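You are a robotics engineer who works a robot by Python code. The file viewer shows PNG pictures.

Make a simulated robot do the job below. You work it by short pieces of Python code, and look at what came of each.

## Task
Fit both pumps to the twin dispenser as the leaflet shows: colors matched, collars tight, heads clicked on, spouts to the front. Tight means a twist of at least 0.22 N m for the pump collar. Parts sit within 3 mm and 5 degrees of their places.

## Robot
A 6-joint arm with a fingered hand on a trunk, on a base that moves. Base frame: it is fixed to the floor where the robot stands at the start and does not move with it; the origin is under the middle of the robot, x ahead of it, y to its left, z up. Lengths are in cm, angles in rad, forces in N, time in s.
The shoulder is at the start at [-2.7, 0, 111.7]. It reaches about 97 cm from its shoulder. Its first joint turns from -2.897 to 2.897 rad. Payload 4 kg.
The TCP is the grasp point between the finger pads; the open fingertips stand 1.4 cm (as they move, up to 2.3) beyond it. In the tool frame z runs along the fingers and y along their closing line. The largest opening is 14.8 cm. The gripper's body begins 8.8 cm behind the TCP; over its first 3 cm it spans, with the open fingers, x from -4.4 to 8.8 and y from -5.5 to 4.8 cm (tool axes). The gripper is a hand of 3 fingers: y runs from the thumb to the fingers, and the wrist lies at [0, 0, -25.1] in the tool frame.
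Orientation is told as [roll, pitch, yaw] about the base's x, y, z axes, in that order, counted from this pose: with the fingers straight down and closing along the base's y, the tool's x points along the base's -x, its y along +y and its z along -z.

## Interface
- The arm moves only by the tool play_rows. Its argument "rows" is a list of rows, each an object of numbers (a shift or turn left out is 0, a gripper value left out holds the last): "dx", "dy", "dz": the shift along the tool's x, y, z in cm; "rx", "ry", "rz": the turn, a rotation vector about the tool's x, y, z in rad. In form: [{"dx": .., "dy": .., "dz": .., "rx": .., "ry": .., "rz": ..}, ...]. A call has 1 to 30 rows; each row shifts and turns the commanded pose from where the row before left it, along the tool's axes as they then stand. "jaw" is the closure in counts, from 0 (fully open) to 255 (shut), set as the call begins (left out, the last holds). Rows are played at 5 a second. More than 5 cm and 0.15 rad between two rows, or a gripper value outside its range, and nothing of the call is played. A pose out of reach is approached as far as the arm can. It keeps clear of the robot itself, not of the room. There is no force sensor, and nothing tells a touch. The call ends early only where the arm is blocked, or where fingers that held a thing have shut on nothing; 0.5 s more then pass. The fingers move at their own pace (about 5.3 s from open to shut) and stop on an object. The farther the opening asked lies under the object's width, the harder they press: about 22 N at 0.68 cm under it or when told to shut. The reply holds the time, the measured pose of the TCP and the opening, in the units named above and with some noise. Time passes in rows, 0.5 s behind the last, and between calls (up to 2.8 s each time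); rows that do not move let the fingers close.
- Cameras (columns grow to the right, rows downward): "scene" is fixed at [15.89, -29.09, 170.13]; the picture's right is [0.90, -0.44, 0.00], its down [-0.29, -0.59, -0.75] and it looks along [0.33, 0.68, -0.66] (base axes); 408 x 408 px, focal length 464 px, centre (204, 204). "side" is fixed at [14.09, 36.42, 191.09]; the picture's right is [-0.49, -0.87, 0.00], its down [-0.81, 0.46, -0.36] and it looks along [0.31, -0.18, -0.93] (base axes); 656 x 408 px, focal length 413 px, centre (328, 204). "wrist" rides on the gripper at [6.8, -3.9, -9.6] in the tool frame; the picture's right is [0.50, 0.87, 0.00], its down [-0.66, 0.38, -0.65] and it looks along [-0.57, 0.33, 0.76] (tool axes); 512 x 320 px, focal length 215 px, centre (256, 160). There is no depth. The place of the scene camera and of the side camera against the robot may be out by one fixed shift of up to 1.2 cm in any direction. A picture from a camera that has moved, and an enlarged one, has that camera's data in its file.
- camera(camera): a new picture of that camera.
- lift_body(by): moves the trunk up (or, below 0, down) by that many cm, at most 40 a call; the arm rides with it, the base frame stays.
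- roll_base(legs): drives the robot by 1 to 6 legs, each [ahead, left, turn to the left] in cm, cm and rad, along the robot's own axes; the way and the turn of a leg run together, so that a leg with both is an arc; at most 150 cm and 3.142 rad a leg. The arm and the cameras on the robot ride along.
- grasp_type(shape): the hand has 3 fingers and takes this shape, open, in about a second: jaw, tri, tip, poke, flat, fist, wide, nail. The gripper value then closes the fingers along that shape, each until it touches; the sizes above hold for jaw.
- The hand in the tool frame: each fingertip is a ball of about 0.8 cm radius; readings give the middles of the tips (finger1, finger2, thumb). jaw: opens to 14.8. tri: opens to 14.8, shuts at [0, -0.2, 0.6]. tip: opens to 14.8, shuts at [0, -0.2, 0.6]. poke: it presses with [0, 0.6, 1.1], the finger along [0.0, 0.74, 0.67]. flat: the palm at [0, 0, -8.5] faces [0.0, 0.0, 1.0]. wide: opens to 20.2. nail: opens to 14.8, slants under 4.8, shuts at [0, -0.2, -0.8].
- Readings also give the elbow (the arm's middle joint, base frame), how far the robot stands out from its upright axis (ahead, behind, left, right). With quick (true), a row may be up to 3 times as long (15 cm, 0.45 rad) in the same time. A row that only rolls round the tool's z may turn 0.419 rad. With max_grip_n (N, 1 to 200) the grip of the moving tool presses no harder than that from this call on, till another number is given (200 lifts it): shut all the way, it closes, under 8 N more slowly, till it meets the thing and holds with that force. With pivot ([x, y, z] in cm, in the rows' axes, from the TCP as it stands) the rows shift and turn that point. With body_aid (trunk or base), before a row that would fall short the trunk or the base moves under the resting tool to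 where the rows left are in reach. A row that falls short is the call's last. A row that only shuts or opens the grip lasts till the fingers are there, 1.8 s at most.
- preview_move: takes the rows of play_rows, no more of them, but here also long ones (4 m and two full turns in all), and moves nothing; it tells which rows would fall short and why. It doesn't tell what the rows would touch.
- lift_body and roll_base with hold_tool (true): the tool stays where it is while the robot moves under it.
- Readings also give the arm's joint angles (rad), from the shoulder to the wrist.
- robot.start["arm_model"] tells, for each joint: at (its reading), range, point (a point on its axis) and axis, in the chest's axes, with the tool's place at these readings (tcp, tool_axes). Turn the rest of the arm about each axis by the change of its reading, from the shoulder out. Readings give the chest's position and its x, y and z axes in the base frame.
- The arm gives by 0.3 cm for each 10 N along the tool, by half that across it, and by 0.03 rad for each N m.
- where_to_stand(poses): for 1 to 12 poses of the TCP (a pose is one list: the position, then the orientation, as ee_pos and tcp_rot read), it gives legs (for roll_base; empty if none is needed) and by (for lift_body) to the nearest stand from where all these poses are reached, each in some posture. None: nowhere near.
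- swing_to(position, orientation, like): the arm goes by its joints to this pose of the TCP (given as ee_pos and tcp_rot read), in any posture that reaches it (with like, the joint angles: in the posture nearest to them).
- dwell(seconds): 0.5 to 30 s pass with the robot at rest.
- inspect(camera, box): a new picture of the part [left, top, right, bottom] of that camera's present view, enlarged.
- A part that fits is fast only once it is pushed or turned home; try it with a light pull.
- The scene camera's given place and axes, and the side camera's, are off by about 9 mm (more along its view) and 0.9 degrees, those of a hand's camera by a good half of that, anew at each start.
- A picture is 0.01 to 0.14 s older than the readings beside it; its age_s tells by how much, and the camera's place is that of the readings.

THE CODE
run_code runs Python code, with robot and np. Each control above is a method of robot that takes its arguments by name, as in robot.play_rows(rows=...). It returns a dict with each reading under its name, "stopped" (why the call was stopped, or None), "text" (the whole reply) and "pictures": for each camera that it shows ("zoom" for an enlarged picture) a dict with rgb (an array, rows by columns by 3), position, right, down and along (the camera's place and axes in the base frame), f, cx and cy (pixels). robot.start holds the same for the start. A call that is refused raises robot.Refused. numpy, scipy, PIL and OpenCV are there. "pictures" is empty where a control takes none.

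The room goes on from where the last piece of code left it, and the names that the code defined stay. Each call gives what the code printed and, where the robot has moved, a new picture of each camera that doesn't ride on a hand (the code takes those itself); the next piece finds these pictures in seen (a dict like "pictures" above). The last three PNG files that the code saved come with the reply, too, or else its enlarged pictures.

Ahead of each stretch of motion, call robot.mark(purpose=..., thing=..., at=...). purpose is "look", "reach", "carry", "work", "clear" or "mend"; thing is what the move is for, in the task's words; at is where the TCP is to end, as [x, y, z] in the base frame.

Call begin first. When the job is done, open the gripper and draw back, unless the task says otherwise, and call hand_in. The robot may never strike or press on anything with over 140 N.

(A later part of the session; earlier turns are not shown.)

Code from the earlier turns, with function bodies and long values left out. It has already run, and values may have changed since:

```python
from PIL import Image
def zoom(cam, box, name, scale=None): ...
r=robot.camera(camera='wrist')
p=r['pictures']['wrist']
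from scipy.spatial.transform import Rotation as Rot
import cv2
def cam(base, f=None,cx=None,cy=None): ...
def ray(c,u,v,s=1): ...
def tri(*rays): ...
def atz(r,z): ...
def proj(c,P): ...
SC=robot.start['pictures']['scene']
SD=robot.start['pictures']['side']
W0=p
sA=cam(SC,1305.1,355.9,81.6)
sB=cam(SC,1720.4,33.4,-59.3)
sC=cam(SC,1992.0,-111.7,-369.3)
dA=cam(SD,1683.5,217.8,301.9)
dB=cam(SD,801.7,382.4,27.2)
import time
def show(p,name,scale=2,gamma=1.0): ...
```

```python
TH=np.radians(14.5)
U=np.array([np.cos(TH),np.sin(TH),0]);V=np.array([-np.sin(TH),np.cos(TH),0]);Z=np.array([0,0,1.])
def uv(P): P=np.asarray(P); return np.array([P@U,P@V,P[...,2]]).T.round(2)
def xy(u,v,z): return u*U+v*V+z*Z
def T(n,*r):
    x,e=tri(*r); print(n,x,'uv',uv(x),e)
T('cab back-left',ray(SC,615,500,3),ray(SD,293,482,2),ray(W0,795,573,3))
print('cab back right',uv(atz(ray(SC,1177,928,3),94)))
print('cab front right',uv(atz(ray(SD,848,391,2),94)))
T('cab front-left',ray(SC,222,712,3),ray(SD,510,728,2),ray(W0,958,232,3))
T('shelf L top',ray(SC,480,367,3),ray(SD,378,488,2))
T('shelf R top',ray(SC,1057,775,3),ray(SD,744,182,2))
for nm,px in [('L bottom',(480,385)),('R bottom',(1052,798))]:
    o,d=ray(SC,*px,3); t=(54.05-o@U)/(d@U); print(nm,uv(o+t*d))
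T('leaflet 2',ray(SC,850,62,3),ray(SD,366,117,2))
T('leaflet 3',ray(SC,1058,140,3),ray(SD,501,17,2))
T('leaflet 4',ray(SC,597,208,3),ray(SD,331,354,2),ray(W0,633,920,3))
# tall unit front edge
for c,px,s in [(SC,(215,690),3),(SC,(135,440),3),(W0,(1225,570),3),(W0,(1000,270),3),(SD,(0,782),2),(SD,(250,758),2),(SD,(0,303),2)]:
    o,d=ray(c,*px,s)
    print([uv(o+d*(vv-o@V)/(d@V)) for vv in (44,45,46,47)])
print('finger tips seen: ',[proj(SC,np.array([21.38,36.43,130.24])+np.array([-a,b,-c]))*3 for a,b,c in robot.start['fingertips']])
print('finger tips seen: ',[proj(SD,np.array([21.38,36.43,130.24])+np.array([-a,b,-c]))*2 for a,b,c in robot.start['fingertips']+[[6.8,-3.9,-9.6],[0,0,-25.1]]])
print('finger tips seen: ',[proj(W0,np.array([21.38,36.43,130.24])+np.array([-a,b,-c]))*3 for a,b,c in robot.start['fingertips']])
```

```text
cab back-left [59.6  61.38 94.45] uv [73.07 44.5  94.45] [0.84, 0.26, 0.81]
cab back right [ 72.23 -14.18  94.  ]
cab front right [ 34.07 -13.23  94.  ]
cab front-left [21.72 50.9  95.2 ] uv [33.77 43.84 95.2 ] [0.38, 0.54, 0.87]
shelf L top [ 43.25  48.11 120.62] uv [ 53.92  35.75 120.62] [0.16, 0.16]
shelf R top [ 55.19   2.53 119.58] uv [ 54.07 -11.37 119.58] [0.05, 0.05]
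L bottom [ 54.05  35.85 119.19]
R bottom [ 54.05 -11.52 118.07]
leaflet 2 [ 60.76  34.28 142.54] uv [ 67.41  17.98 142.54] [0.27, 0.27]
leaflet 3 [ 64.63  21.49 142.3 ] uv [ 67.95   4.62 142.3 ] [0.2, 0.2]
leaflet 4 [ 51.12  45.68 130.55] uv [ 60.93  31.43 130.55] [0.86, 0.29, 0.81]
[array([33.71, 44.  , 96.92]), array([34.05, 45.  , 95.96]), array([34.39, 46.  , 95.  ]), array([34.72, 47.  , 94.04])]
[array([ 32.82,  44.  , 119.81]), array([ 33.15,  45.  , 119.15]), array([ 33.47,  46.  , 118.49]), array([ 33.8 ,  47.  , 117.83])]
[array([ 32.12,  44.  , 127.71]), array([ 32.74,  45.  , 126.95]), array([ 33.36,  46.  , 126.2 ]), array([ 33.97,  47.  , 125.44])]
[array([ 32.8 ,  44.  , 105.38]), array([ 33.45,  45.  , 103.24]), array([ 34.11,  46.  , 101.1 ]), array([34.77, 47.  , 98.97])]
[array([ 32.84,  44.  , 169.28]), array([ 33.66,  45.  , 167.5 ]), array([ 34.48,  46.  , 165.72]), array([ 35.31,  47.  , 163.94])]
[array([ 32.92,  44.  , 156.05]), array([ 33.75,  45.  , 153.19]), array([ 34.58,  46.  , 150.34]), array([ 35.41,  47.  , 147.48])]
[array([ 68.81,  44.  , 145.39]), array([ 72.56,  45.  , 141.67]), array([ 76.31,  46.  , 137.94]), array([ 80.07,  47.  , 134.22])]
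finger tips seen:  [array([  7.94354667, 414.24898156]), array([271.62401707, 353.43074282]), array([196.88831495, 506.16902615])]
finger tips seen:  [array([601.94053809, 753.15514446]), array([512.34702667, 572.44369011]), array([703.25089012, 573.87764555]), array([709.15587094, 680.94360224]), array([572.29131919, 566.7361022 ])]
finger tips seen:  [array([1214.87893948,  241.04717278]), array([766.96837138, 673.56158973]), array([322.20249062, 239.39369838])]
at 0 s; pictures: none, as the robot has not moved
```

```python
from scipy.optimize import least_squares
from scipy.spatial.transform import Slerp
R0=np.diag([-1.,1,-1])
def Rof(rpy): return Rot.from_euler('xyz',rpy).as_matrix()@R0
def rpyof(R): return Rot.from_matrix(R@R0.T).as_euler('xyz')
def Rz(a): return Rot.from_rotvec([0,0,a]).as_matrix()
def rv(v): return Rot.from_rotvec(v).as_matrix()
SIZE={'scene':(408,408),'side':(656,408),'wrist':(512,320)}
def mosaic(camn,k=4,region=None):
    w,h=SIZE[camn]; big=np.zeros((h*k,w*k,3),np.uint8); ps=[]
    for i in range(k):
        for j in range(k):
            box=[j*w//k,i*h//k,(j+1)*w//k,(i+1)*h//k]
            if region is not None and (box[2]<=region[0] or box[0]>=region[2] or box[3]<=region[1] or box[1]>=region[3]): continue
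            q=robot.inspect(camera=camn,box=box)['pictures']['zoom']
            big[i*h:(i+1)*h,j*w:(j+1)*w]=q['rgb']; ps.append((q,q['cx']+j*w,q['cy']+i*h))
    d={kk:np.mean([q[0][kk] for q in ps],0) for kk in ['position','right','down','along','f']}
    d['sd']=np.std([q[0]['position'] for q in ps],0)
    d['cx']=np.mean([q[1] for q in ps]); d['cy']=np.mean([q[2] for q in ps]); d['rgb']=big; d['cam']=camn
    return d
t=time.time()
PIC={}
PIC['w0']=mosaic('wrist'); PIC['s0']=mosaic('scene'); PIC['d0']=mosaic('side')
print(time.time()-t)
for k in PIC: print(k,{a:b for a,b in PIC[k].items() if a!='rgb'})
r=robot.inspect(camera='wrist',box=[0,0,128,80]); print(r.keys(), r['text'])
show(PIC['w0'],'a.png',0.75,0.7)
print(robot.preview_move(rows=[{'dx':0}]))
```

```text
8.32769250869751
w0 {'position': array([ 14.48,  32.51, 139.89]), 'right': array([-0.4985,  0.867 , -0.0011]), 'down': array([0.6553, 0.3776, 0.6542]), 'along': array([ 0.5676,  0.3254, -0.7563]), 'f': np.float64(861.5), 'sd': array([3.55271368e-15, 0.00000000e+00, 5.68434189e-14]), 'cx': np.float64(1024.0), 'cy': np.float64(640.0), 'cam': 'wrist'}
s0 {'position': array([ 15.89, -29.09, 170.13]), 'right': array([ 0.8999, -0.4361,  0.    ]), 'down': array([-0.2875, -0.5934, -0.7518]), 'along': array([ 0.3278,  0.6766, -0.6593]), 'f': np.float64(1855.3), 'sd': array([7.10542736e-15, 1.06581410e-14, 5.68434189e-14]), 'cx': np.float64(816.0), 'cy': np.float64(816.0), 'cam': 'scene'}
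d0 {'position': array([ 14.09,  36.42, 191.09]), 'right': array([-0.4949, -0.8689,  0.    ]), 'down': array([-0.8116,  0.4623, -0.3572]), 'along': array([ 0.3104, -0.1768, -0.934 ]), 'f': np.float64(1650.5), 'sd': array([1.77635684e-15, 7.10542736e-15, 2.84217094e-14]), 'cx': np.float64(1312.0), 'cy': np.float64(816.0), 'cam': 'side'}
dict_keys(['stopped', 'text', '4.00 times; it has an f, cx and cy of its own', 'pictures']) 4.00 times; it has an f, cx and cy of its own
{'stopped': None, 'text': 'every row is in reach\nfingertips at the last pose, as now bent (base frame): [[14.3, 40.5, 129.6], [28.5, 40.5, 129.6], [21.4, 28.2, 129.6]]', 'every row is in reach': '', 'fingertips at the last pose, as now bent (base frame)': [[14.3, 40.5, 129.6], [28.5, 40.5, 129.6], [21.4, 28.2, 129.6]], 'pictures': {}}
at 0 s; pictures: scene, side, a.png
```

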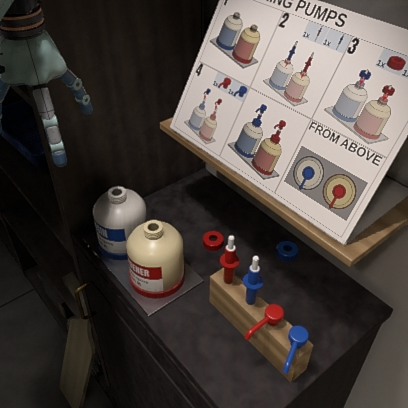

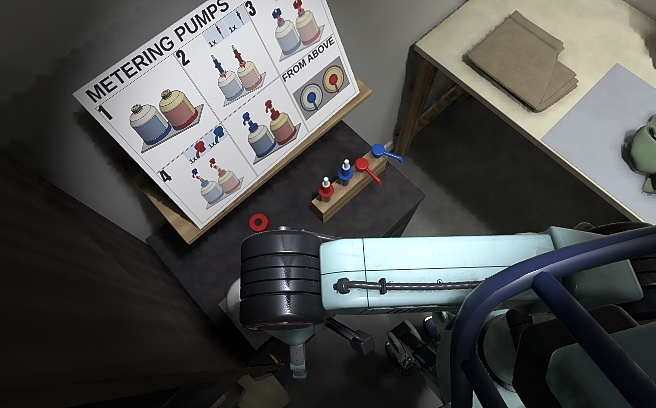

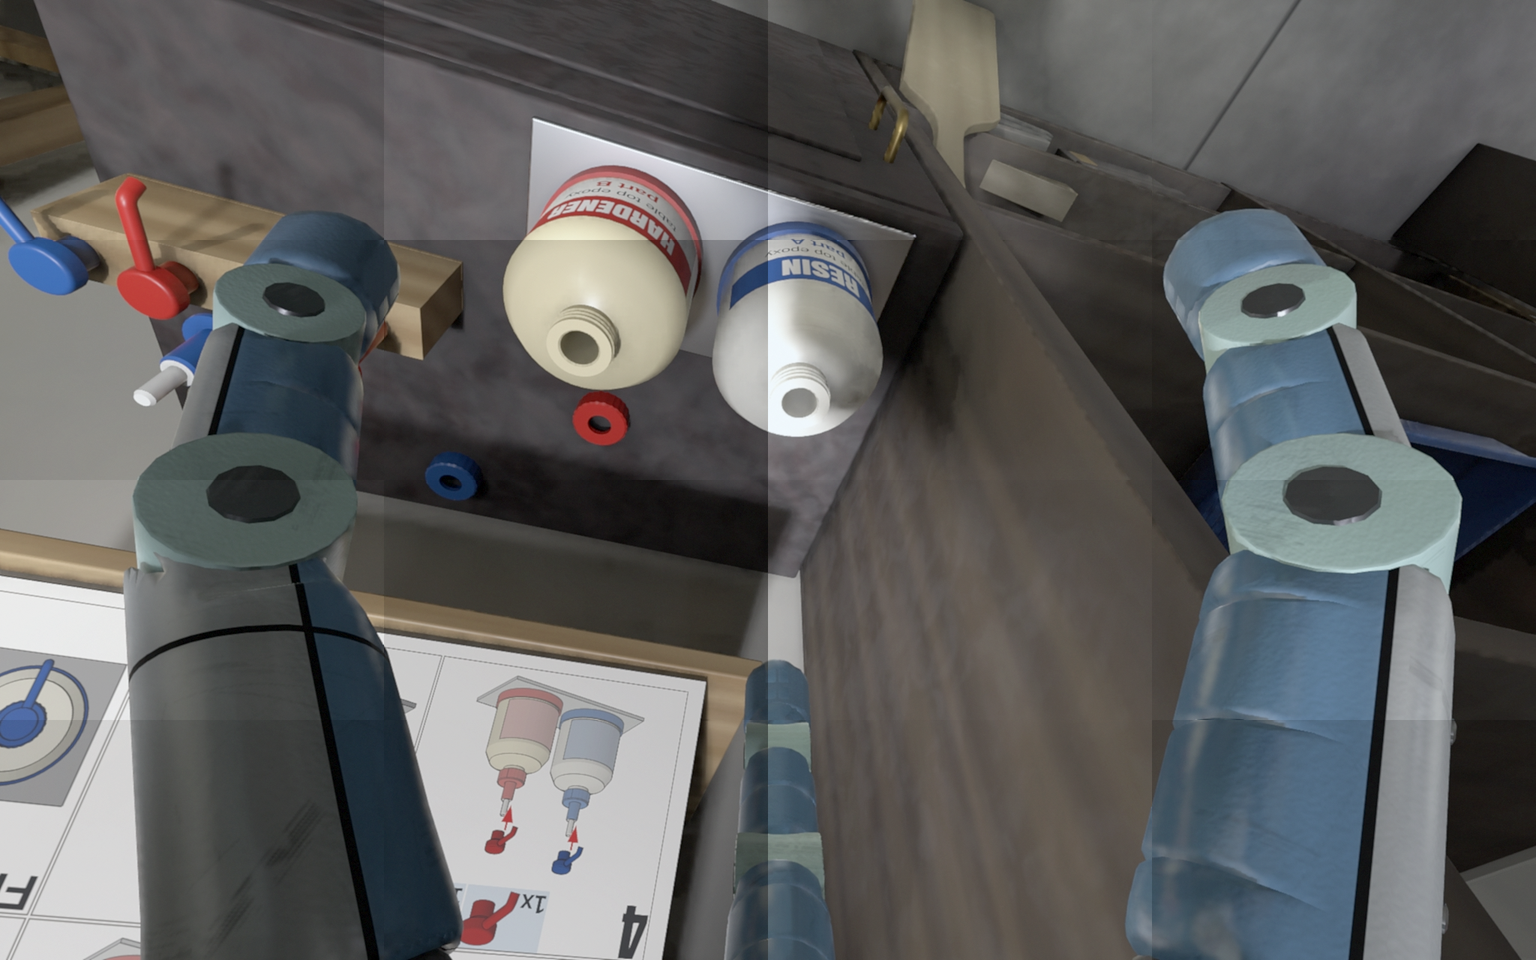

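```python
AM=robot.start['arm_model']
LAST=dict(robot.start); LOG=[LAST]
CMD={'p':np.array([21.34,36.43,130.25]),'R':Rof([0,0,0])}
def fk(q,st=None,all_=False):
    st=st or LAST
    C=np.array(st['chest axes']).T; c=np.array(st['chest position'])
    R=np.eye(3); t=np.zeros(3); pts=[];axs=[]
    for i in range(7):
        a=np.array(AM['axis'][i]); pt=np.array(AM['point'][i])
        pts.append(c+C@(R@pt+t)); axs.append(C@R@a)
        Ri=rv(a*(q[i]-AM['at'][i])); t=R@(pt-Ri@pt)+t; R=R@Ri
    P=c+C@(R@np.array(AM['tcp'])+t); RR=C@R@np.array(AM['tool_axes']).T
    return (P,RR,np.array(pts),np.array(axs)) if all_ else (P,RR)
def ik(P,R,q0=None,st=None):
    q0=np.array(LAST['joint angles'] if q0 is None else q0); idx=[0,1,3,4,5,6]
    def f(x):
        q=np.zeros(7); q[idx]=x; p_,R_=fk(q,st)
        return np.r_[p_-P,30*Rot.from_matrix(R_@R.T).as_rotvec()]
    s=least_squares(f,q0[idx]); q=np.zeros(7); q[idx]=s.x
    return q,s.cost
def meas(r=None):
    r=r or LAST; return np.array(r['ee_pos']),Rof(r['tcp_rot'])
def rows_from(poses,start=None):
    p,R=start or (CMD['p'],CMD['R']); rows=[]
    for p2,R2 in poses:
        d=R.T@(p2-p); w=Rot.from_matrix(R.T@R2).as_rotvec()
        rows.append(dict(zip(['dx','dy','dz','rx','ry','rz'],[float(round(x,5)) for x in np.r_[d,w]]))); p,R=p2,R2
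    return rows
def path(wps,step=3.0,astep=0.12,blend=2.0,nmin=2,start=None,ease=0.6):
    # smooth path through waypoints [(p,R),...], eased at both ends
    p0,Rs=start or (CMD['p'],CMD['R'])
    P=[p0]+[np.array(w[0],float) for w in wps]; RR=Rot.from_matrix([Rs]+[w[1] for w in wps])
    L=[max(np.linalg.norm(P[i+1]-P[i])/step,(RR[i].inv()*RR[i+1]).magnitude()/astep,1e-4) for i in range(len(P)-1)]
    S=np.r_[0,np.cumsum(L)]; sl=Slerp(S,RR); P=np.array(P)
    at=lambda s: np.array([np.interp(s,S,P[:,k]) for k in range(3)])
    n=max(nmin,int(np.ceil(S[-1]+1.4)))
    w=np.ones(n)
    if n>=5: w[0]=w[-1]=0.45; w[1]=w[-2]=0.85
    elif n>=3: w[0]=w[-1]=0.55
    ss=np.cumsum(w)/w.sum()*S[-1]; out=[]
    for s in ss:
        s=min(s,S[-1]); b=min(blend/step,s,S[-1]-s); sm=np.clip(np.linspace(s-b,s+b,9),0,S[-1])
        out.append((np.mean([at(x) for x in sm],0), sl(sm).mean().as_matrix()))
    return out
def status(r=None):
    r=r or LAST; p,R=meas(r)
    print('t',r['time'],'stopped',r['stopped'],'pos',p,'uv',uv(p),'err',(p-CMD['p']).round(2),'roterr',Rot.from_matrix(R@CMD['R'].T).as_rotvec().round(4),'w',r['gripper_width'])
    print('  tips',r['fingertips'],'q',r['joint angles'],'chest',r['chest position'],'base',r['robot x, y, heading'])
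def play(poses,jaw=None,hold=0,quiet=False,**kw):
    global LAST
    rows=rows_from(poses)+[{'dx':0.0}]*hold
    if jaw is not None: kw['jaw']=int(round(jaw))
    r=robot.play_rows(rows=rows,**kw)
    if poses: CMD['p'],CMD['R']=poses[-1]
    LAST={k:v for k,v in r.items() if k!='pictures'}; LAST['cmd']=(CMD['p'].copy(),CMD['R'].copy()); LOG.append(LAST)
    if not quiet or r['stopped']: status()
    if r['stopped']: print(r['text'])
    return r
def J(w): return 255*(1-w/14.8)
def Rdown(psi_deg): return Rof([0,0,np.radians(psi_deg)])
print(fk(LAST['joint angles']))
RP=Rdown(44.5)
for nm,P in [('pre',xy(48.2,7.6,117)),('grip',xy(48.2,7.6,109.5)),('blue top',xy(41.7,35.1,126)),('blue collar',xy(41.7,35.1,108)),('head',xy(48,-9.4,104))]:
    q,c=ik(P,RP); a=fk(q,all_=True); print(nm,q.round(2),round(c,4),'elbow',uv(a[2][3]),'wrist',uv(a[2][5]))
ps=path([(xy(39,18,123),Rdown(24)),(xy(48,7.6,117),RP)])
print(len(ps),robot.preview_move(rows=rows_from(ps))['text'])
```

```text
(array([ 21.36523088,  36.55153278, 130.24081648]), array([[-9.99953199e-01,  6.19893642e-04,  8.38298294e-05],
       [ 6.51115187e-04,  9.99999420e-01,  9.91527781e-04],
       [-8.31242355e-05,  9.51366959e-04, -9.99952894e-01]]))
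pre [-0.42  0.23  0.    1.42 -0.06  1.37 -1.92] 0.0 elbow [ 14.1    1.64 145.37] wrist [ 48.2    7.59 142.07]
grip [-0.42  0.27  0.    1.58 -0.06  1.17 -1.91] 0.0 elbow [ 15.44   1.78 144.67] wrist [ 48.2    7.59 134.57]
blue top [-1.    0.46  0.    0.87 -0.12  1.73 -1.37] 0.0 elbow [ 16.3   13.26 141.72] wrist [ 41.7   35.09 151.07]
blue collar [-0.96  0.45  0.    1.4  -0.12  1.21 -1.35] 0.0 elbow [ 16.69  12.55 141.76] wrist [ 41.7   35.09 133.07]
head [-0.06  0.32  0.    1.65 -0.01  1.03 -2.29] 0.0 elbow [ 16.97  -3.34 143.54] wrist [ 48.    -9.41 129.07]
12 every row is in reach
fingertips at the last pose, as now bent (base frame): [[36.6, 17.3, 116.4], [46.8, 27.3, 116.4], [50.3, 13.5, 116.4]]
at 0 s; pictures: scene, side
```

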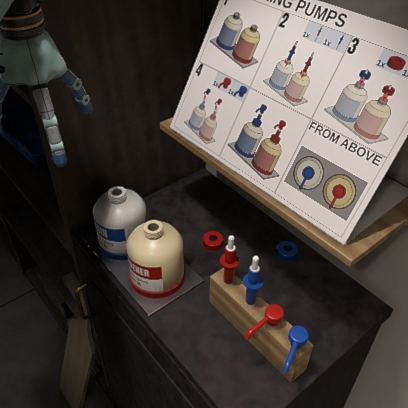

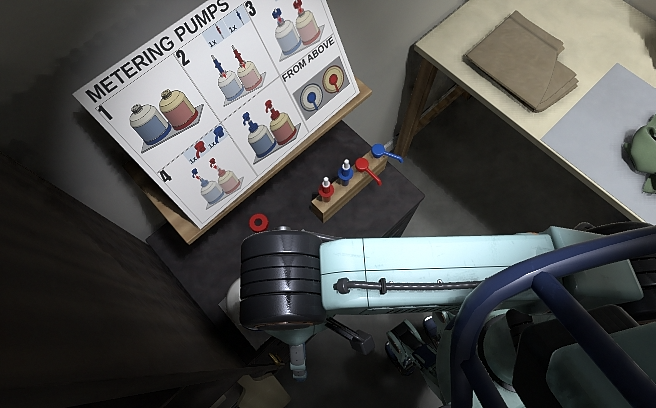

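```python
robot.mark(purpose='reach',thing='red pump',at=xy(48.2,7.6,109.5).round(1).tolist())
r=play(path([(xy(40,17.5,122),Rdown(24))]),jaw=J(8.5))
print(r['text']); print(r['pictures'].keys())
ST={'0':LOG[0]}
def snap(n,cams='wsd',**kw):
    ST[str(n)]=LAST
    for c in cams: PIC[c+str(n)]=mosaic({'w':'wrist','s':'scene','d':'side'}[c],**kw)
snap(1)
print({a:b for a,b in PIC['w1'].items() if a!='rgb'})
show(PIC['w1'],'a.png',0.75,0.7)
```

```text
t 2.1 stopped None pos [ 34.52  27.09 121.84] uv [ 40.2   17.58 121.84] err [ 0.18  0.13 -0.16] roterr [-0.0022  0.0001  0.0011] w 8.44
  tips [[4.25, 2.44, 0.61], [-4.33, 2.5, 0.7], [0.03, -5.08, 0.7]] q [-0.703, 0.091, 0.0, 1.497, -0.094, 1.445, -1.276] chest [-5.63, 0.14, 112.05] base [-0.09, 0.08, -0.006]
time: 2.1
ee_pos: [34.52, 27.09, 121.84]
tcp_rot: [-0.002, 0.001, 0.42]
gripper_width: 8.44
shape: jaw
fingertips: [[4.25, 2.44, 0.61], [-4.33, 2.5, 0.7], [0.03, -5.08, 0.7]]
joint angles: [-0.703, 0.091, 0.0, 1.497, -0.094, 1.445, -1.276]
elbow: [7.74, 4.58, 147.71]
joints allow a turn about the tool's z of: [4.189, -1.571]
trunk travel left (down, up): [-26.7, 5.0]
robot x, y, heading: [-0.09, 0.08, -0.006]
stands out: [40.0, 28.3, 35.6, 26.0]
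chest position: [-5.63, 0.14, 112.05]
chest axes: [[0.9901, 0.0, -0.1403], [0.0, 1.0, 0.0], [0.1403, 0.0, 0.9901]]
dict_keys([])
{'position': array([ 29.82,  20.73, 131.38]), 'right': array([-0.8072,  0.5903, -0.0012]), 'down': array([0.446 , 0.6113, 0.6538]), 'along': array([ 0.3867,  0.5272, -0.7567]), 'f': np.float64(861.5), 'sd': array([3.55271368e-15, 0.00000000e+00, 5.68434189e-14]), 'cx': np.float64(1024.0), 'cy': np.float64(640.0), 'cam': 'wrist'}
at 2 s; pictures: scene, side, a.png
```

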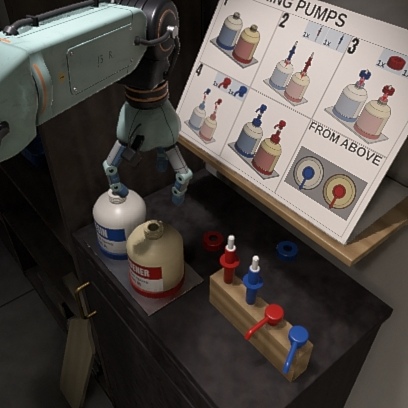

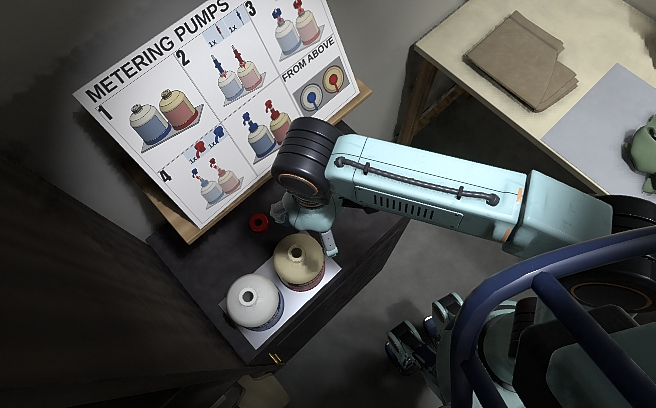

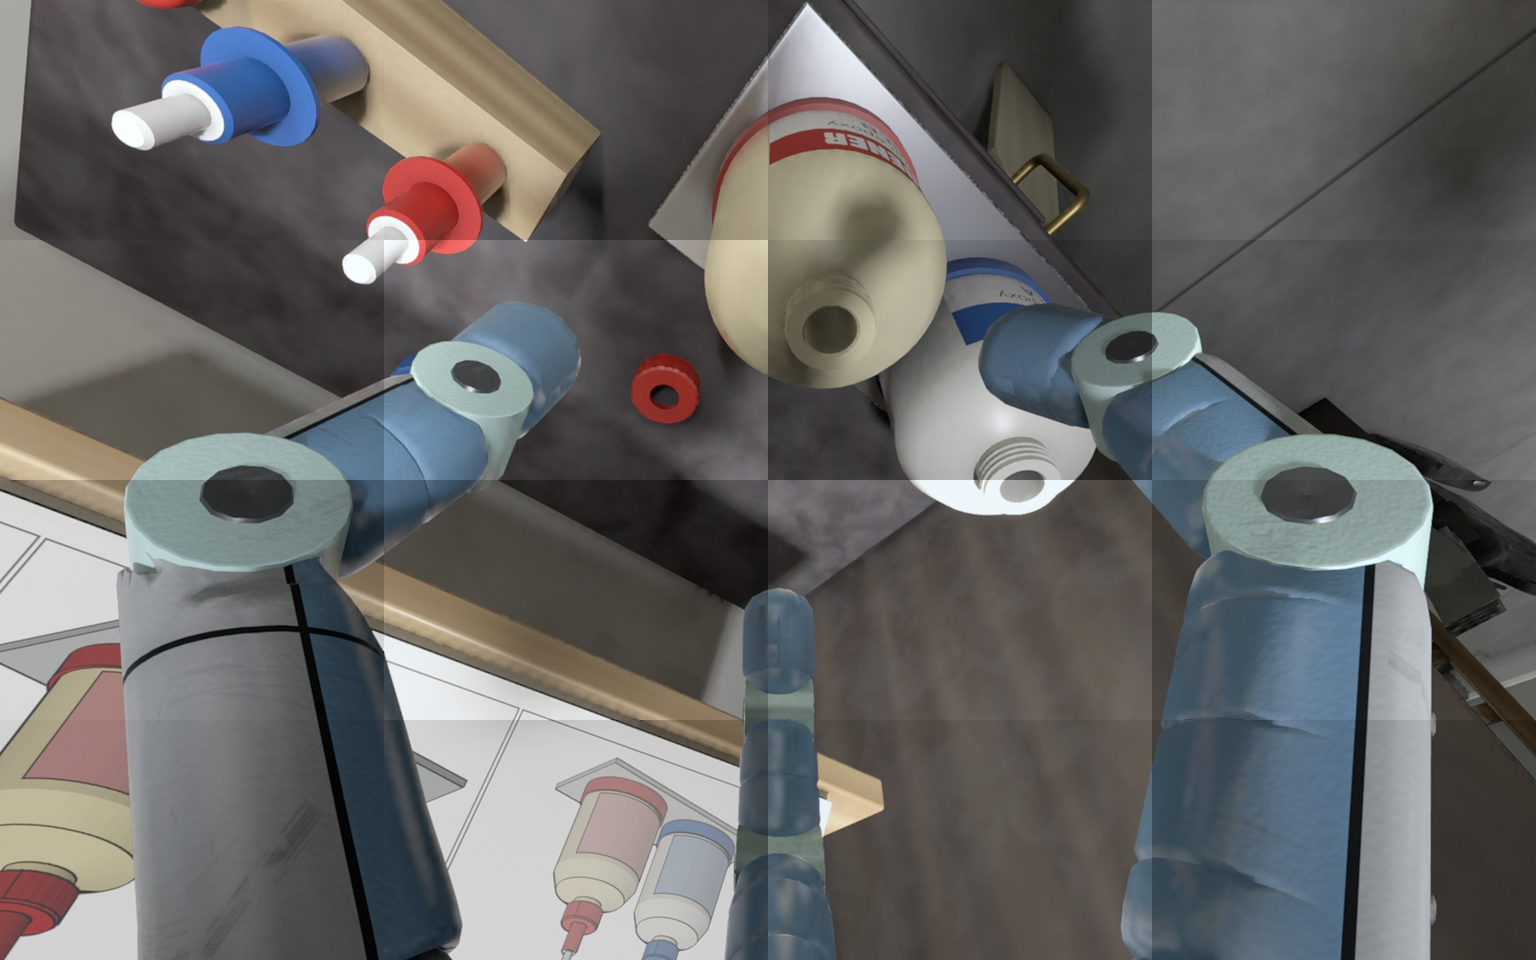

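```python
from scipy.ndimage import map_coordinates, gaussian_filter
def circ(c,r,n=72,a=None):
    a=np.linspace(0,2*np.pi,n,endpoint=False) if a is None else a
    return np.array(c)+r*np.c_[np.cos(a),np.sin(a),0*a]
def back(c,px,z):
    px=np.atleast_2d(px); d=c['along']+np.outer((px[:,0]-c['cx'])/c['f'],c['right'])+np.outer((px[:,1]-c['cy'])/c['f'],c['down'])
    return c['position']+d*((z-c['position'][2])/d[:,2])[:,None]
def edges(pic,pts,nrm,w):
    s=np.arange(-w-1,w+1.01,0.25); X=pts[:,0,None]+nrm[:,0,None]*s-0.5; Y=pts[:,1,None]+nrm[:,1,None]*s-0.5
    x0,y0=max(0,int(X.min())-4),max(0,int(Y.min())-4); sub=pic['rgb'][y0:int(Y.max())+5,x0:int(X.max())+5].astype(float)
    I=np.stack([map_coordinates(gaussian_filter(sub[...,k],0.7),[Y-y0,X-x0],order=1,mode='nearest') for k in range(3)],-1)
    G=np.linalg.norm(I[:,6:]-I[:,:-6],axis=-1); ss=s[3:-3]
    k=(G*np.exp(-0.5*(ss/(1.0*w))**2)).argmax(1)
    # refine on the unweighted gradient
    out=[]
    for i,kk in enumerate(k):
        lo,hi=max(0,kk-3),min(len(ss),kk+4); k2=lo+G[i,lo:hi].argmax(); lo,hi=max(0,k2-3),min(len(ss),k2+4); g=G[i,lo:hi]**4; out.append((ss[lo:hi]*g).sum()/(g.sum()+1e-9))
    return pts+nrm*np.array(out)[:,None], G[np.arange(len(k)),k]
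CROPS=[]
def fitcirc(pn,px,z,r,ws=(6,4,2.5,2),arc=None,fixr=False,c=None,label=''):
    pic=PIC[pn]; c=c or pic; C=back(c,px,z)[0]
    a=np.linspace(0,2*np.pi,90,endpoint=False)
    if arc is not None:
        d=c['position']-C; a=np.arctan2(d[1],d[0])+np.radians(np.linspace(arc[0],arc[1],70))
    for w in ws:
        pts=proj(c,circ(C,r,a=a)); tg=proj(c,circ(C,r,a=a+1e-3))-pts; tg/=np.linalg.norm(tg,axis=1)[:,None]; n=np.c_[tg[:,1],-tg[:,0]]
        E,g=edges(pic,pts,n,w); B=back(c,E,z); sc=c['f']/((C-c['position'])@c['along']); wt=np.clip(g/np.median(g),0,1)
        s=least_squares(lambda x:np.r_[wt*(np.linalg.norm(B[:,:2]-x[:2],axis=1)-x[2])*sc,(x[2]-r)*(1e3 if fixr else 0)],[C[0],C[1],r],loss='cauchy',f_scale=max(0.4,w/5))
        C=np.r_[s.x[:2],z]; r=s.x[2]
    ctr=proj(c,C); pts=proj(c,circ(C,r,a=a)); h=int(np.abs(pts-ctr).max()*1.35)+6
    crop(pn,ctr,h,np.vstack([pts[::3],ctr]),label)
    return ctr, r/((C-c['position'])@c['along'])*c['f'], r, float(np.median(np.abs(s.fun)))
def crop(pn,ctr,h,pts=(),label='',size=220):
    k=size/(2*h); M=np.array([[k,0,-(ctr[0]-0.5-h)*k-0.5],[0,k,-(ctr[1]-0.5-h)*k-0.5]])
    im=cv2.warpAffine(PIC[pn]['rgb'],M,(size,size),flags=cv2.INTER_CUBIC); im=(255*(im/255.)**0.75).astype(np.uint8)
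    for q in pts: cv2.circle(im,(int(round(((q[0]-ctr[0]+h)*k-0.5)*8)),int(round(((q[1]-ctr[1]+h)*k-0.5)*8))),8,(0,255,0),-1,cv2.LINE_AA,3)
    cv2.putText(im,pn+' '+label,(2,12),0,0.42,(255,255,0),1,cv2.LINE_AA); CROPS.append(im)
def sheet(name='a.png',cols=6):
    n=len(CROPS); cols=min(cols,n); L=CROPS+[np.zeros_like(CROPS[0])]*((-n)%cols)
    Image.fromarray(np.vstack([np.hstack(L[i:i+cols]) for i in range(0,len(L),cols)])).save(name); CROPS.clear()
FE={'rneck':(108.7,1.1),'bneck':(108.7,1.1),'rfl':(107.2,1.75),'bfl':(107.2,1.75),'rcol':(95.8,1.0),'bcol':(95.6,1.0),'rtop':(113,0.33),'btop':(113,0.33),'rhead':(104.2,1.6),'bhead':(104.2,1.6)}
OBS={}
def zs(c,u,v,pn): # old zoom pixel (2x) to mosaic pixel
    m=PIC[pn]; return ((u/2-c['cx'])/c['f']*m['f']+m['cx'],(v/2-c['cy'])/c['f']*m['f']+m['cy'])
G={('w0','rneck'):(579/.75,347/.75),('w0','bneck'):(799/.75,402/.75),('w0','rcol'):(599/.75,423/.75),('w0','bcol'):(450/.75,481/.75),
('w1','rneck'):(830/.75,329/.75),('w1','bneck'):(1023/.75,486/.75),('w1','rcol'):(664/.75,397/.75),('w1','rfl'):(430/.75,206/.75),('w1','bfl'):(257/.75,87/.75),
('s0','rneck'):zs(sA,427,291,'s0'),('s0','bneck'):zs(sA,222,97,'s0'),('s0','rcol'):zs(sB,135,134,'s0'),('s0','bcol'):zs(sB,687,209,'s0'),('s0','rfl'):zs(sB,259,300,'s0'),('s0','bfl'):zs(sB,432,453,'s0'),
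('d0','rfl'):zs(dA,422,488,'d0'),('d0','bfl'):zs(dA,580,349,'d0'),('d0','rcol'):zs(dB,495,125,'d0'),('d1','rneck'):(297.3*4,253*4),('d1','bneck'):(247.3*4,296.5*4)}
for (pn,f),px in G.items():
    o=fitcirc(pn,px,*FE[f],arc=(-140,140) if 'fl' in f else None,label=f); OBS[(pn,f)]=o[:2]; print(pn,f,o[0].round(1),round(o[2],3),round(o[3],2))
sheet()
```

```text
w0 rneck [772.9 463.9] 1.027 0.05
w0 bneck [1065.9  537.5] 1.031 0.09
w0 rcol [799.3 566.9] 0.96 0.06
w0 bcol [600.7 644.2] 0.966 0.06
w1 rneck [1107.4  440.6] 1.025 0.24
w1 bneck [1362.7  648.9] 1.012 0.14
w1 rcol [886.  529.7] 0.962 0.04
w1 rfl [576.8 277.5] 1.684 0.14
w1 bfl [346.2 119.9] 1.676 0.13
s0 rneck [612.8 908.5] 1.078 0.08
s0 bneck [467.9 769.7] 1.075 0.11
s0 rcol [852.6 952.1] 1.011 0.08
s0 bcol [1150.7  992.4] 1.017 0.07
s0 rfl [ 919.3 1040.7] 1.779 0.17
s0 bfl [1012.4 1122.8] 1.773 0.12
d0 rfl [1305.1  759.1] 1.736 0.13
d0 bfl [1382.6  691.7] 1.736 0.09
d0 rcol [1033.1  889. ] 1.003 0.05
d1 rneck [1186.6 1011.9] 1.066 0.09
d1 bneck [ 992.2 1186.6] 1.062 0.06
at 2 s; pictures: a.png
```

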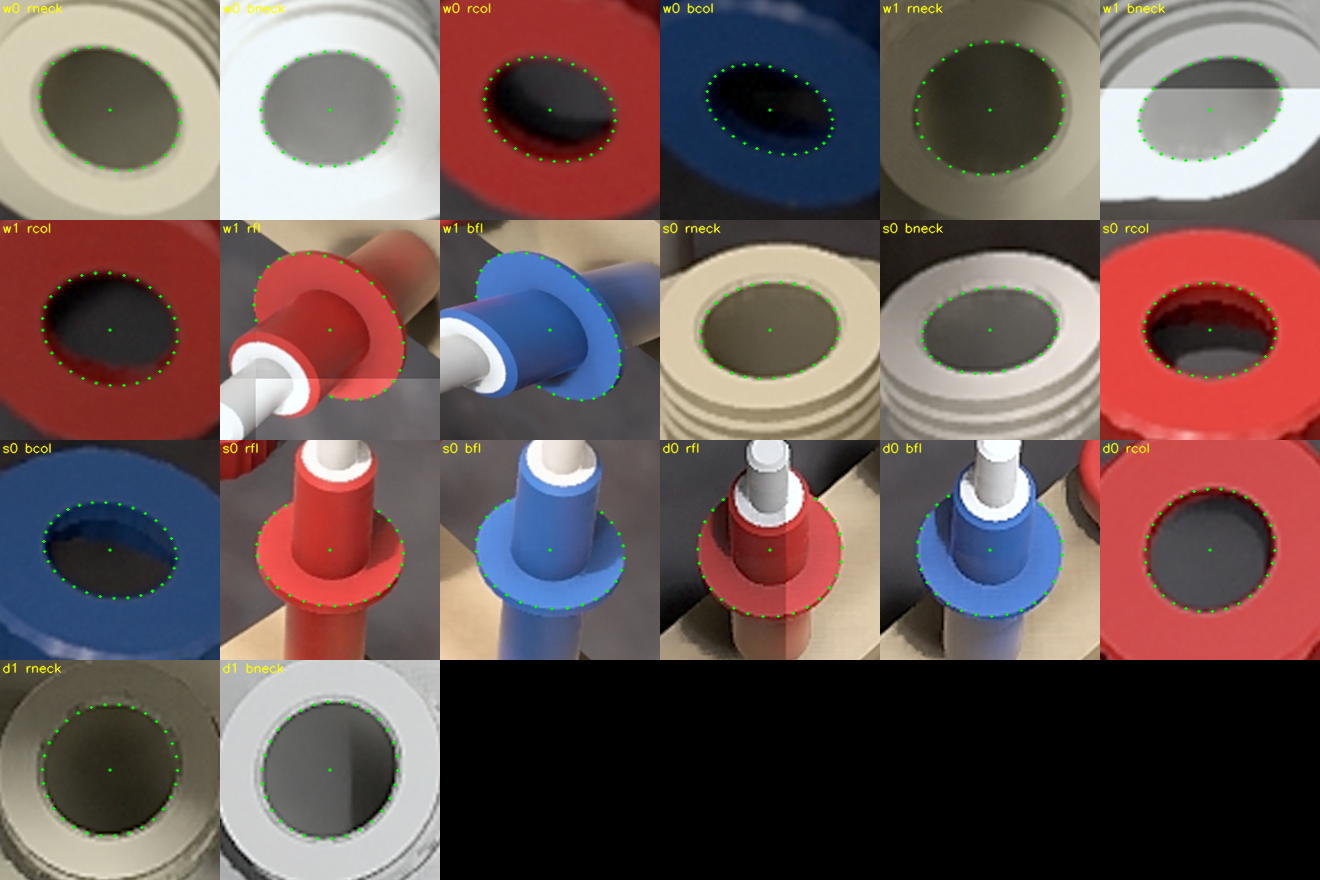

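```python
CG={('w0','plFR'):(533/.75,117/.75),('w0','plFL'):(915/.75,235/.75),('w1','plFR'):(807/.75,2/.75),('w1','plBR'):(648/.75,226/.75),
('s0','plFR'):zs(sA,403,789,'s0'),('s0','plBR'):zs(sA,711,593,'s0'),('s0','plFL'):zs(sA,27,356,'s0'),
('d1','plFL'):zs(dB,486,621,'d0'),('d1','plBL'):zs(dB,338,443,'d0'),('d1','plFR'):(341*4,268*4),
('w0','rkFL'):(420/.75,305/.75),('w0','rkBL'):(423/.75,360/.75),('w1','rkFL'):(570/.75,176/.75),('w1','rkBL'):(526/.75,241/.75),
('s0','rkFL'):zs(sB,113,419,'s0'),('s0','rkFR'):zs(sC,578,592,'s0'),('s0','rkBR'):zs(sC,717,473,'s0'),('d0','rkFL'):zs(dA,397,680,'d0'),('d0','rkBL'):zs(dA,301,585,'d0'),('d0','rkFR'):zs(dA,922,217,'d0')}
for (pn,f),px in CG.items(): crop(pn,px,11,[px],f)
sheet('a.png',7)
def tipsW(st):
    p,R=meas(st); return p+np.array(st['fingertips'])@R.T
for n in '01':
    for i,P in enumerate(tipsW(ST[n])):
        c=PIC['w'+n]; q=proj(c,P); crop('w'+n,q,150,[q],str(i),size=300)
for i,P in enumerate(tipsW(ST['1'])):
    c=PIC['s1']; q=proj(c,P); crop('s1',q,75,[q],str(i),size=300)
sheet('b.png',3)
show(PIC['s1']['rgb'][:900,:1000],'c.png',1,0.7)
```

```text
at 2 s; pictures: a.png, b.png, c.png
```

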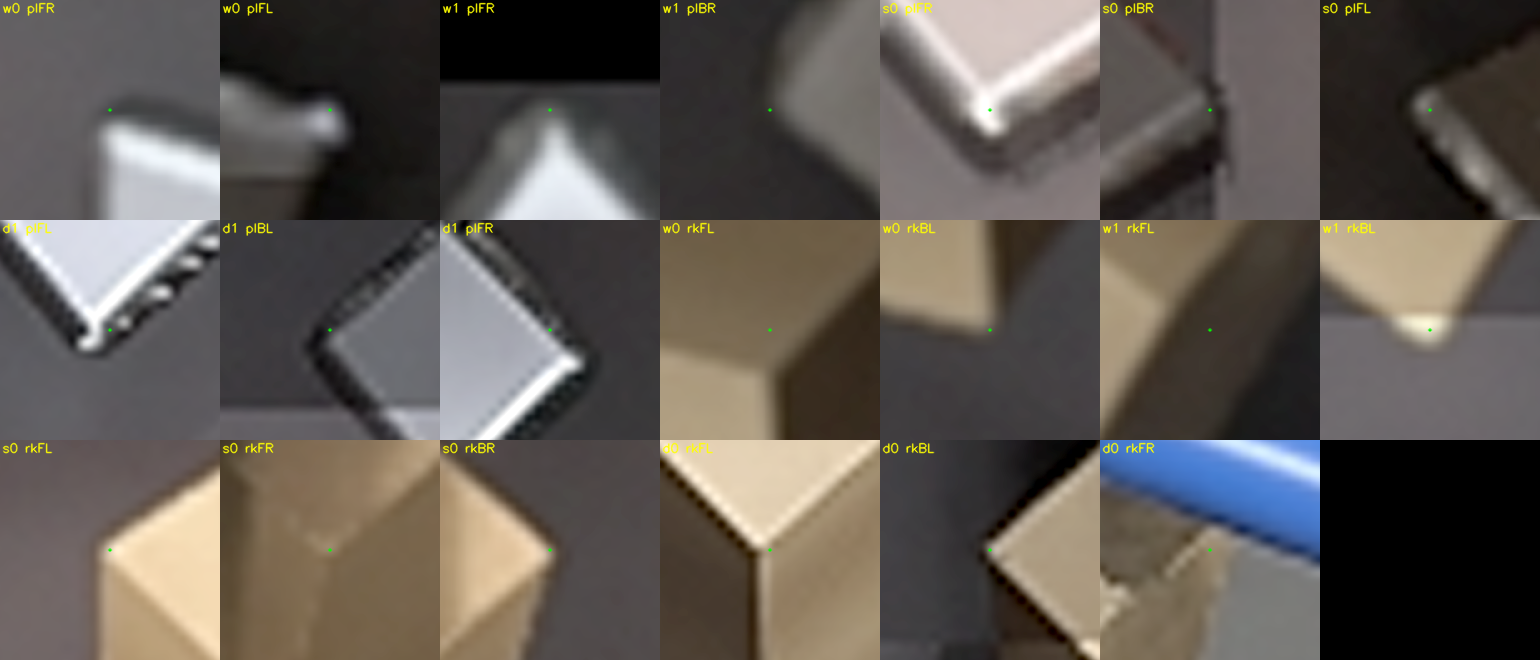

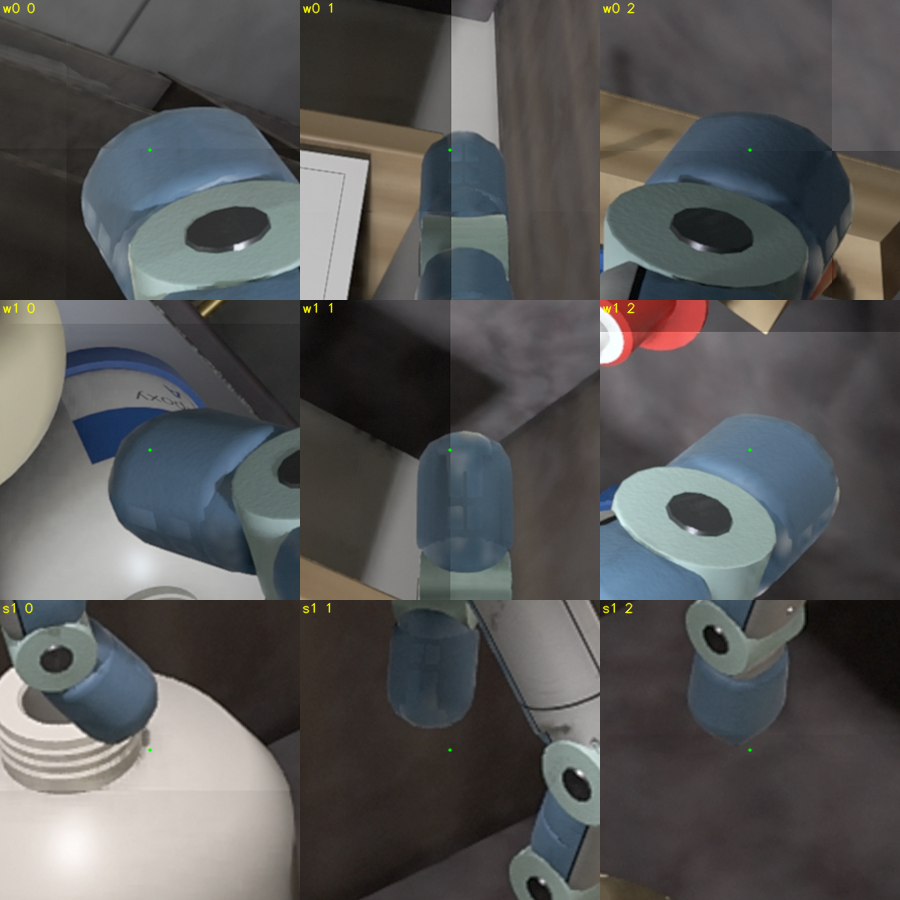

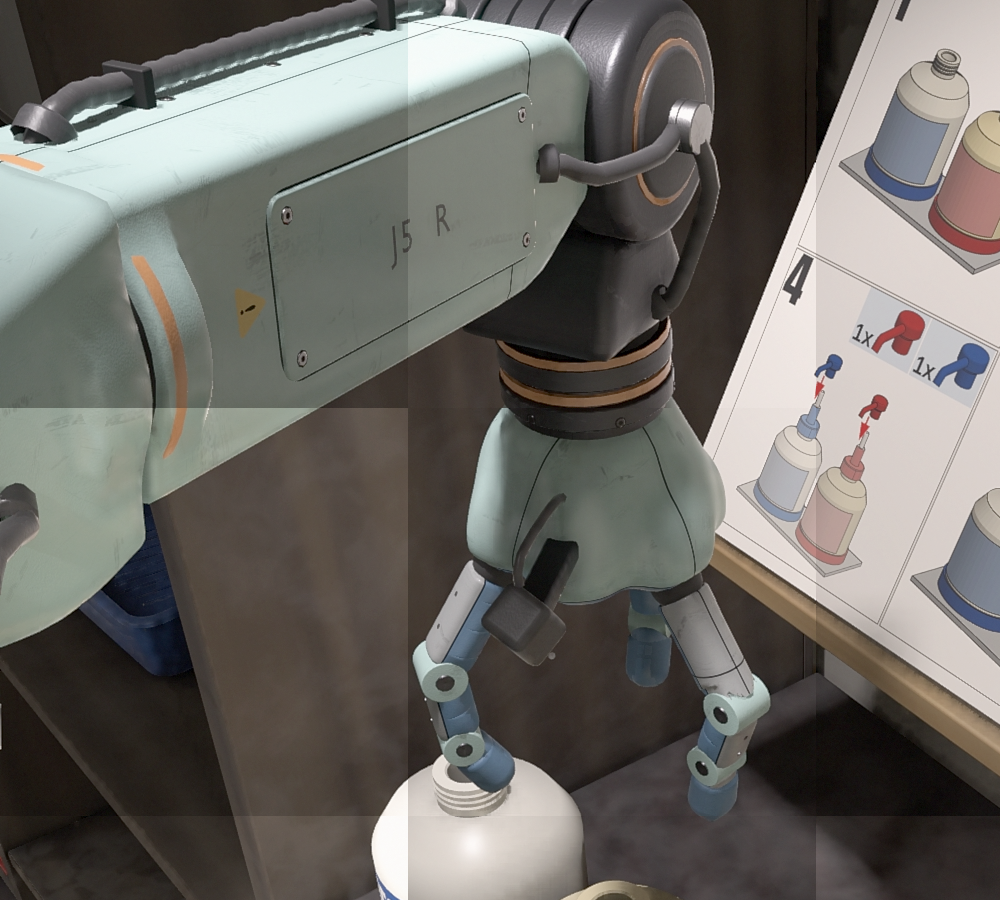

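```python
ref=[(103,120),(338,122),(553,118),(768,103),(990,130),(1212,103),(1420,100),(90,342),(322,342),(578,363),(773,373),(996,331),(1168,305),(1430,347),(101,548),(330,552),(555,549),(762,551),(985,551),(1222,525)]
for i,((pn,f),px) in enumerate(CG.items()):
    dx=(ref[i][0]-(i%7)*220-110)/10; dy=(ref[i][1]-(i//7)*220-110)/10
    OBS[(pn,f)]=(np.array(px)+[dx,dy],None)
del OBS[('d0','rkFR')]
TIP=[]
tp=[(165,180),(463,170),(772,183),(172,478),(466,476),(773,478),(116,703),(432,688),(738,704)]
for i,(a,b) in enumerate(tp):
    pn=['w0','w1','s1'][i//3]; k=1 if i<6 else 2
    q=proj(PIC[pn],tipsW(ST[pn[1:]])[i%3])+np.array([a-(i%3)*300-150,b-(i//3)*300-150])/k
    TIP.append((pn,i%3,q,6 if i<6 else 2.5))
SYM=[('w0',np.array([253,492])/.75,np.array([1332,494])/.75),('w0',np.array([293,298])/.75,np.array([1273,299])/.75)]
# leaflet points through rectification
L0=xy(54.4,32.5,120.6); LA=-V; LB=xy(13.2,0,22); LB/=np.linalg.norm(LB)
def rect(pn,c=None,res=20):
    c=c or PIC[pn]; src=np.float32([[0,0],[840,0],[840,600],[0,600]])
    dst=np.float32([proj(c,L0+LA*a/res+LB*(600-b)/res) for a,b in src])-0.5
    H=cv2.getPerspectiveTransform(src,dst)
    im=cv2.warpPerspective(PIC[pn]['rgb'],H,(840,600),flags=cv2.WARP_INVERSE_MAP|cv2.INTER_LINEAR)
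    g=np.log(cv2.cvtColor(im,cv2.COLOR_RGB2GRAY).astype(np.float32)+25); return gaussian_filter(g,1.2)-gaussian_filter(g,5),H
g0,H0=rect('s0')
kp=cv2.goodFeaturesToTrack(g0,70,0.05,45)[:,0].astype(int); kp=[k for k in kp if 25<k[0]<815 and 25<k[1]<575]
def leaf(pn,c=None,S=40):
    g,H=rect(pn,c); g=np.pad(g,80); n=0
    for i,(x,y) in enumerate(kp):
        m=cv2.matchTemplate(g[y+60-S:y+101+S,x+60-S:x+101+S],g0[y-20:y+21,x-20:x+21],cv2.TM_CCOEFF_NORMED); _,v,_,(a,b)=cv2.minMaxLoc(m)
        if v>0.93 and 0<a<2*S and 0<b<2*S:
            da=0.5*(m[b,a-1]-m[b,a+1])/(m[b,a-1]-2*v+m[b,a+1]); db=0.5*(m[b-1,a]-m[b+1,a])/(m[b-1,a]-2*v+m[b+1,a])
            q=H@[x+a-S+da,y+b-S+db,1]; q0=H0@[x,y,1]
            OBS[(pn,'L%d'%i)]=(q[:2]/q[2]+.5,None); OBS[('s0','L%d'%i)]=(q0[:2]/q0[2]+.5,None); n+=1
    print(pn,n,'leaflet points')
for pn in ['d0','w0','w1']: leaf(pn)
Rc_nom=Rof(ST['1']['tcp_rot']).T@np.c_[PIC['w1']['right'],PIC['w1']['down'],PIC['w1']['along']]
for n in '01':
    p_,R_=meas(ST[n]); c=PIC['w'+n]; print(R_.T@(c['position']-p_),(R_.T@np.c_[c['right'],c['down'],c['along']]).T.round(4))
```

```text
d0 47 leaflet points
w0 6 leaflet points
w1 1 leaflet points
[ 6.89034655 -3.91034115 -9.66081034] [[ 0.4985  0.867   0.0015]
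 [-0.656   0.3783 -0.6532]
 [-0.5668  0.3246  0.7572]]
[ 6.89441106 -3.90982996 -9.52530975] [[ 0.4963  0.8681 -0.    ]
 [-0.6558  0.375  -0.6552]
 [-0.5688  0.3252  0.7555]]
at 2 s; pictures: none, as the robot has not moved
```

```python
al=np.array([-0.654*0.866025,0.654*0.5,0.7565]); al/=np.linalg.norm(al); rt=np.array([0.5,0.866025,0])
RCN=np.c_[rt,np.cross(al,rt),al]; PCN=np.array([6.8,-3.926,-9.6])
def Rcam(c): return Rot.from_matrix(np.c_[c['right'],c['down'],c['along']]).as_matrix()
def toolpose(n):
    p_,R_=meas(ST[n])
    if 'w'+n not in PIC: return p_,R_
    c=PIC['w'+n]; R2=Rcam(c)@RCN.T; p2=c['position']-R2@PCN
    return (p_+p2)/2, Rot.from_matrix([R_,R2]).mean().as_matrix()
CAL={'s':np.zeros(6),'d':np.zeros(6),'w':np.zeros(6)}; DP={}
def tool2(n,DP_=None):
    p_,R_=TPC[n] if n in TPC else toolpose(n); d=(DP if DP_ is None else DP_).get(n,np.zeros(6)); return p_+d[:3],rv(d[3:])@R_
TPC={}
def cc(pn,CAL_=None,DP_=None):
    c=PIC[pn]; e=(CAL_ or CAL)[pn[0]]
    if pn[0]=='w':
        p_,R_=tool2(pn[1:],DP_); P=p_+R_@(PCN+e[:3]); R=R_@rv(e[3:])@RCN
    else: P=c['position']+e[:3]; R=rv(e[3:])@Rcam(c)
    return dict(position=P,right=R[:,0],down=R[:,1],along=R[:,2],f=c['f'],cx=c['cx'],cy=c['cy'])
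PT={}; RAD={}
SAMEZ=[('rneck','bneck'),('rfl','bfl'),('rcol','bcol'),('plFR','plFL'),('plFR','plBR'),('plFR','plBL'),('rkFL','rkBL'),('rkFL','rkFR'),('rkFL','rkBR'),('rhead','bhead'),('rtop','btop')]
def BA(verbose=True):
    global CAL,DP
    pns=sorted({k[0] for k in OBS}|{t[0] for t in TIP}); fs=sorted({k[1] for k in OBS}); ns=sorted({p_[1:] for p_ in pns if p_[0]=='w'})
    for n in ST: TPC[n]=toolpose(n)
    rk=sorted({f[1:] for (pn,f),o in OBS.items() if o[1] is not None})
    for f in fs:
        if f not in PT:
            rs=[ray(cc(pn),*o[0]) for (pn,g),o in OBS.items() if g==f]
            PT[f]=tri(*rs)[0] if len(rs)>1 else atz(rs[0],100)
    x0=np.r_[np.concatenate([CAL[k] for k in 'sdw']),np.concatenate([DP.get(n,np.zeros(6)) for n in ns]),np.concatenate([PT[f] for f in fs]),[RAD.get(k,1.) for k in rk]]
    def un(x):
        C={k:x[6*i:6*i+6] for i,k in enumerate('sdw')}; o=18; D={n:x[o+6*i:o+6*i+6] for i,n in enumerate(ns)}; o+=6*len(ns)
        P={f:x[o+3*i:o+3*i+3] for i,f in enumerate(fs)}; o+=3*len(fs); return C,D,P,dict(zip(rk,x[o:]))
    grp={pn:[(f,o) for (q,f),o in OBS.items() if q==pn] for pn in pns}
    def res(x,rep=False):
        C,D,P,Rr=un(x); cs={pn:cc(pn,C,D) for pn in pns}; out=[]
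        for pn,L in grp.items():
            if not L: continue
            c=cs[pn]; X=np.array([P[f] for f,o in L]); e=proj(c,X)-np.array([o[0] for f,o in L]); dep=(X-c['position'])@c['along']
            sg=np.hypot(0.4,0.015*c['f']/dep); out.append((e/sg[:,None]).ravel())
            out.append(np.array([(Rr[f[1:]]*c['f']/dep[i]-o[1])/np.hypot(0.2,0.005*o[1]) for i,(f,o) in enumerate(L) if o[1] is not None]))
            if rep: print(pn,'rms',np.sqrt((e**2).mean()).round(2),[(f,e[i].round(1).tolist()) for i,(f,o) in enumerate(L) if np.abs(e[i]).max()>1.5])
        for pn,i,q,sg in TIP:
            p_,R_=tool2(pn[1:],D); e=proj(cs[pn],p_+R_@ST[pn[1:]]['fingertips'][i])-q; out.append(e/sg)
            if rep: print('tip',pn,i,e.round(1),end='; ')
        for pn,a,b in SYM:
            p_,R_=tool2(pn[1:],D); M=np.eye(3)-2*np.outer(rt,rt); o1,d1=ray(cs[pn],*a); o2,d2=ray(cs[pn],*b)
            o1=R_.T@(o1-p_); d1=R_.T@d1; o2=M@o1; d2=M@R_.T@d2; zz=-3.8 if a[1]>600 else -1.2
            out.append(((o1+d1*(zz-o1[2])/d1[2])-(o2+d2*(zz-o2[2])/d2[2]))[:2]/0.08)
        out+= [C['s']/([.9]*3+[.011]*3),C['d']/([.9]*3+[.011]*3),C['w']/([.35]*3+[.006]*3)]+[D[n]/([.05]*3+[.0015]*3) for n in ns]
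        out.append(np.array([(P[a][2]-P[b][2])/0.02 for a,b in SAMEZ if a in P and b in P]))
        return np.concatenate(out)
    s=least_squares(res,x0,loss='soft_l1',f_scale=2,x_scale='jac',max_nfev=40)
    CAL,DP,P,Rr=un(s.x); PT.update(P); RAD.update(Rr)
    sd=un(np.sqrt(np.diag(np.linalg.pinv(s.jac.T@s.jac))))
    if verbose:
        res(s.x,True); print('\ncost',s.cost)
        for k in CAL: print(k,CAL[k].round(4),sd[0][k].round(3))
        for n in DP: print(n,DP[n].round(3))
        for f in fs:
            if f[0]!='L': print(f,PT[f].round(2),'uv',uv(PT[f]),sd[2][f].round(2))
        print(RAD)
np.set_printoptions(suppress=True,linewidth=160)
t=time.time(); BA(); print(time.time()-t)
```

```text
d0 rms 0.2 []
d1 rms 4.26 [('plBL', [13.4, 0.0])]
s0 rms 0.28 [('plFR', [-1.1, -1.6])]
w0 rms 0.31 []
w1 rms 0.24 []
tip w0 0 [-21.6  -4.8]; tip w0 1 [ -3.6 -18.3]; tip w0 2 [18.9 -9.2]; tip w1 0 [-21.3 -11.5]; tip w1 1 [ -6.2 -25.4]; tip w1 2 [  7.7 -13.9]; tip s1 0 [5.1 3.2]; tip s1 1 [ 0.7 11.3]; tip s1 2 [-3.3  4.6]; 
cost 185.98772465640872
s [ 0.2309  0.3445 -0.4027 -0.0047 -0.004   0.0022] [0.249 0.347 0.487 0.002 0.003 0.003]
d [-0.2687  0.0128  1.0094  0.004   0.0032 -0.0032] [0.225 0.183 0.52  0.002 0.003 0.003]
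w [ 0.3332 -0.3098 -0.2981  0.0058 -0.0001  0.002 ] [0.071 0.054 0.116 0.002 0.003 0.003]
0 [-0.18   0.074  0.603 -0.001 -0.001  0.001]
1 [-0.072  0.028  0.73   0.    -0.    -0.001]
bcol [63.3  26.02 95.43] uv [67.8   9.34 95.43] [0.23 0.14 0.59]
bfl [ 46.2   13.45 107.2 ] uv [ 48.1    1.46 107.2 ] [0.14 0.11 0.54]
bneck [ 32.03  44.57 108.46] uv [ 42.17  35.13 108.46] [0.1  0.14 0.53]
plBL [36.69 52.13 94.11] uv [48.57 41.28 94.11] [0.75 1.29 0.58]
plBR [43.34 26.81 94.1 ] uv [48.67 15.1  94.1 ] [0.14 0.11 0.58]
plFL [23.65 49.66 94.11] uv [35.33 42.16 94.11] [0.14 0.17 0.58]
plFR [29.95 23.57 94.1 ] uv [34.89 15.33 94.1 ] [0.11 0.1  0.58]
rcol [49.91 35.74 95.43] uv [57.27 22.1  95.43] [0.16 0.14 0.59]
rfl [ 44.8   19.3  107.21] uv [ 48.2    7.47 107.21] [0.13 0.1  0.54]
rkBL [ 46.03  22.7  101.41] uv [ 50.24  10.45 101.41] [0.14 0.1  0.56]
rkBR [ 51.19   1.26 101.41] uv [ 49.87 -11.6  101.41] [0.19 0.17 0.56]
rkFL [ 42.12  21.75 101.41] uv [ 46.23  10.51 101.41] [0.13 0.1  0.56]
rkFR [ 47.3    0.31 101.41] uv [ 45.87 -11.54 101.41] [0.17 0.17 0.56]
rneck [ 35.07  31.9  108.46] uv [ 41.94  22.1  108.46] [0.09 0.09 0.53]
{'col': np.float64(1.003431480464391), 'fl': np.float64(1.7575478570377534), 'neck': np.float64(1.0718311985933386)}
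5.785707950592041
at 2 s; pictures: none, as the robot has not moved
```

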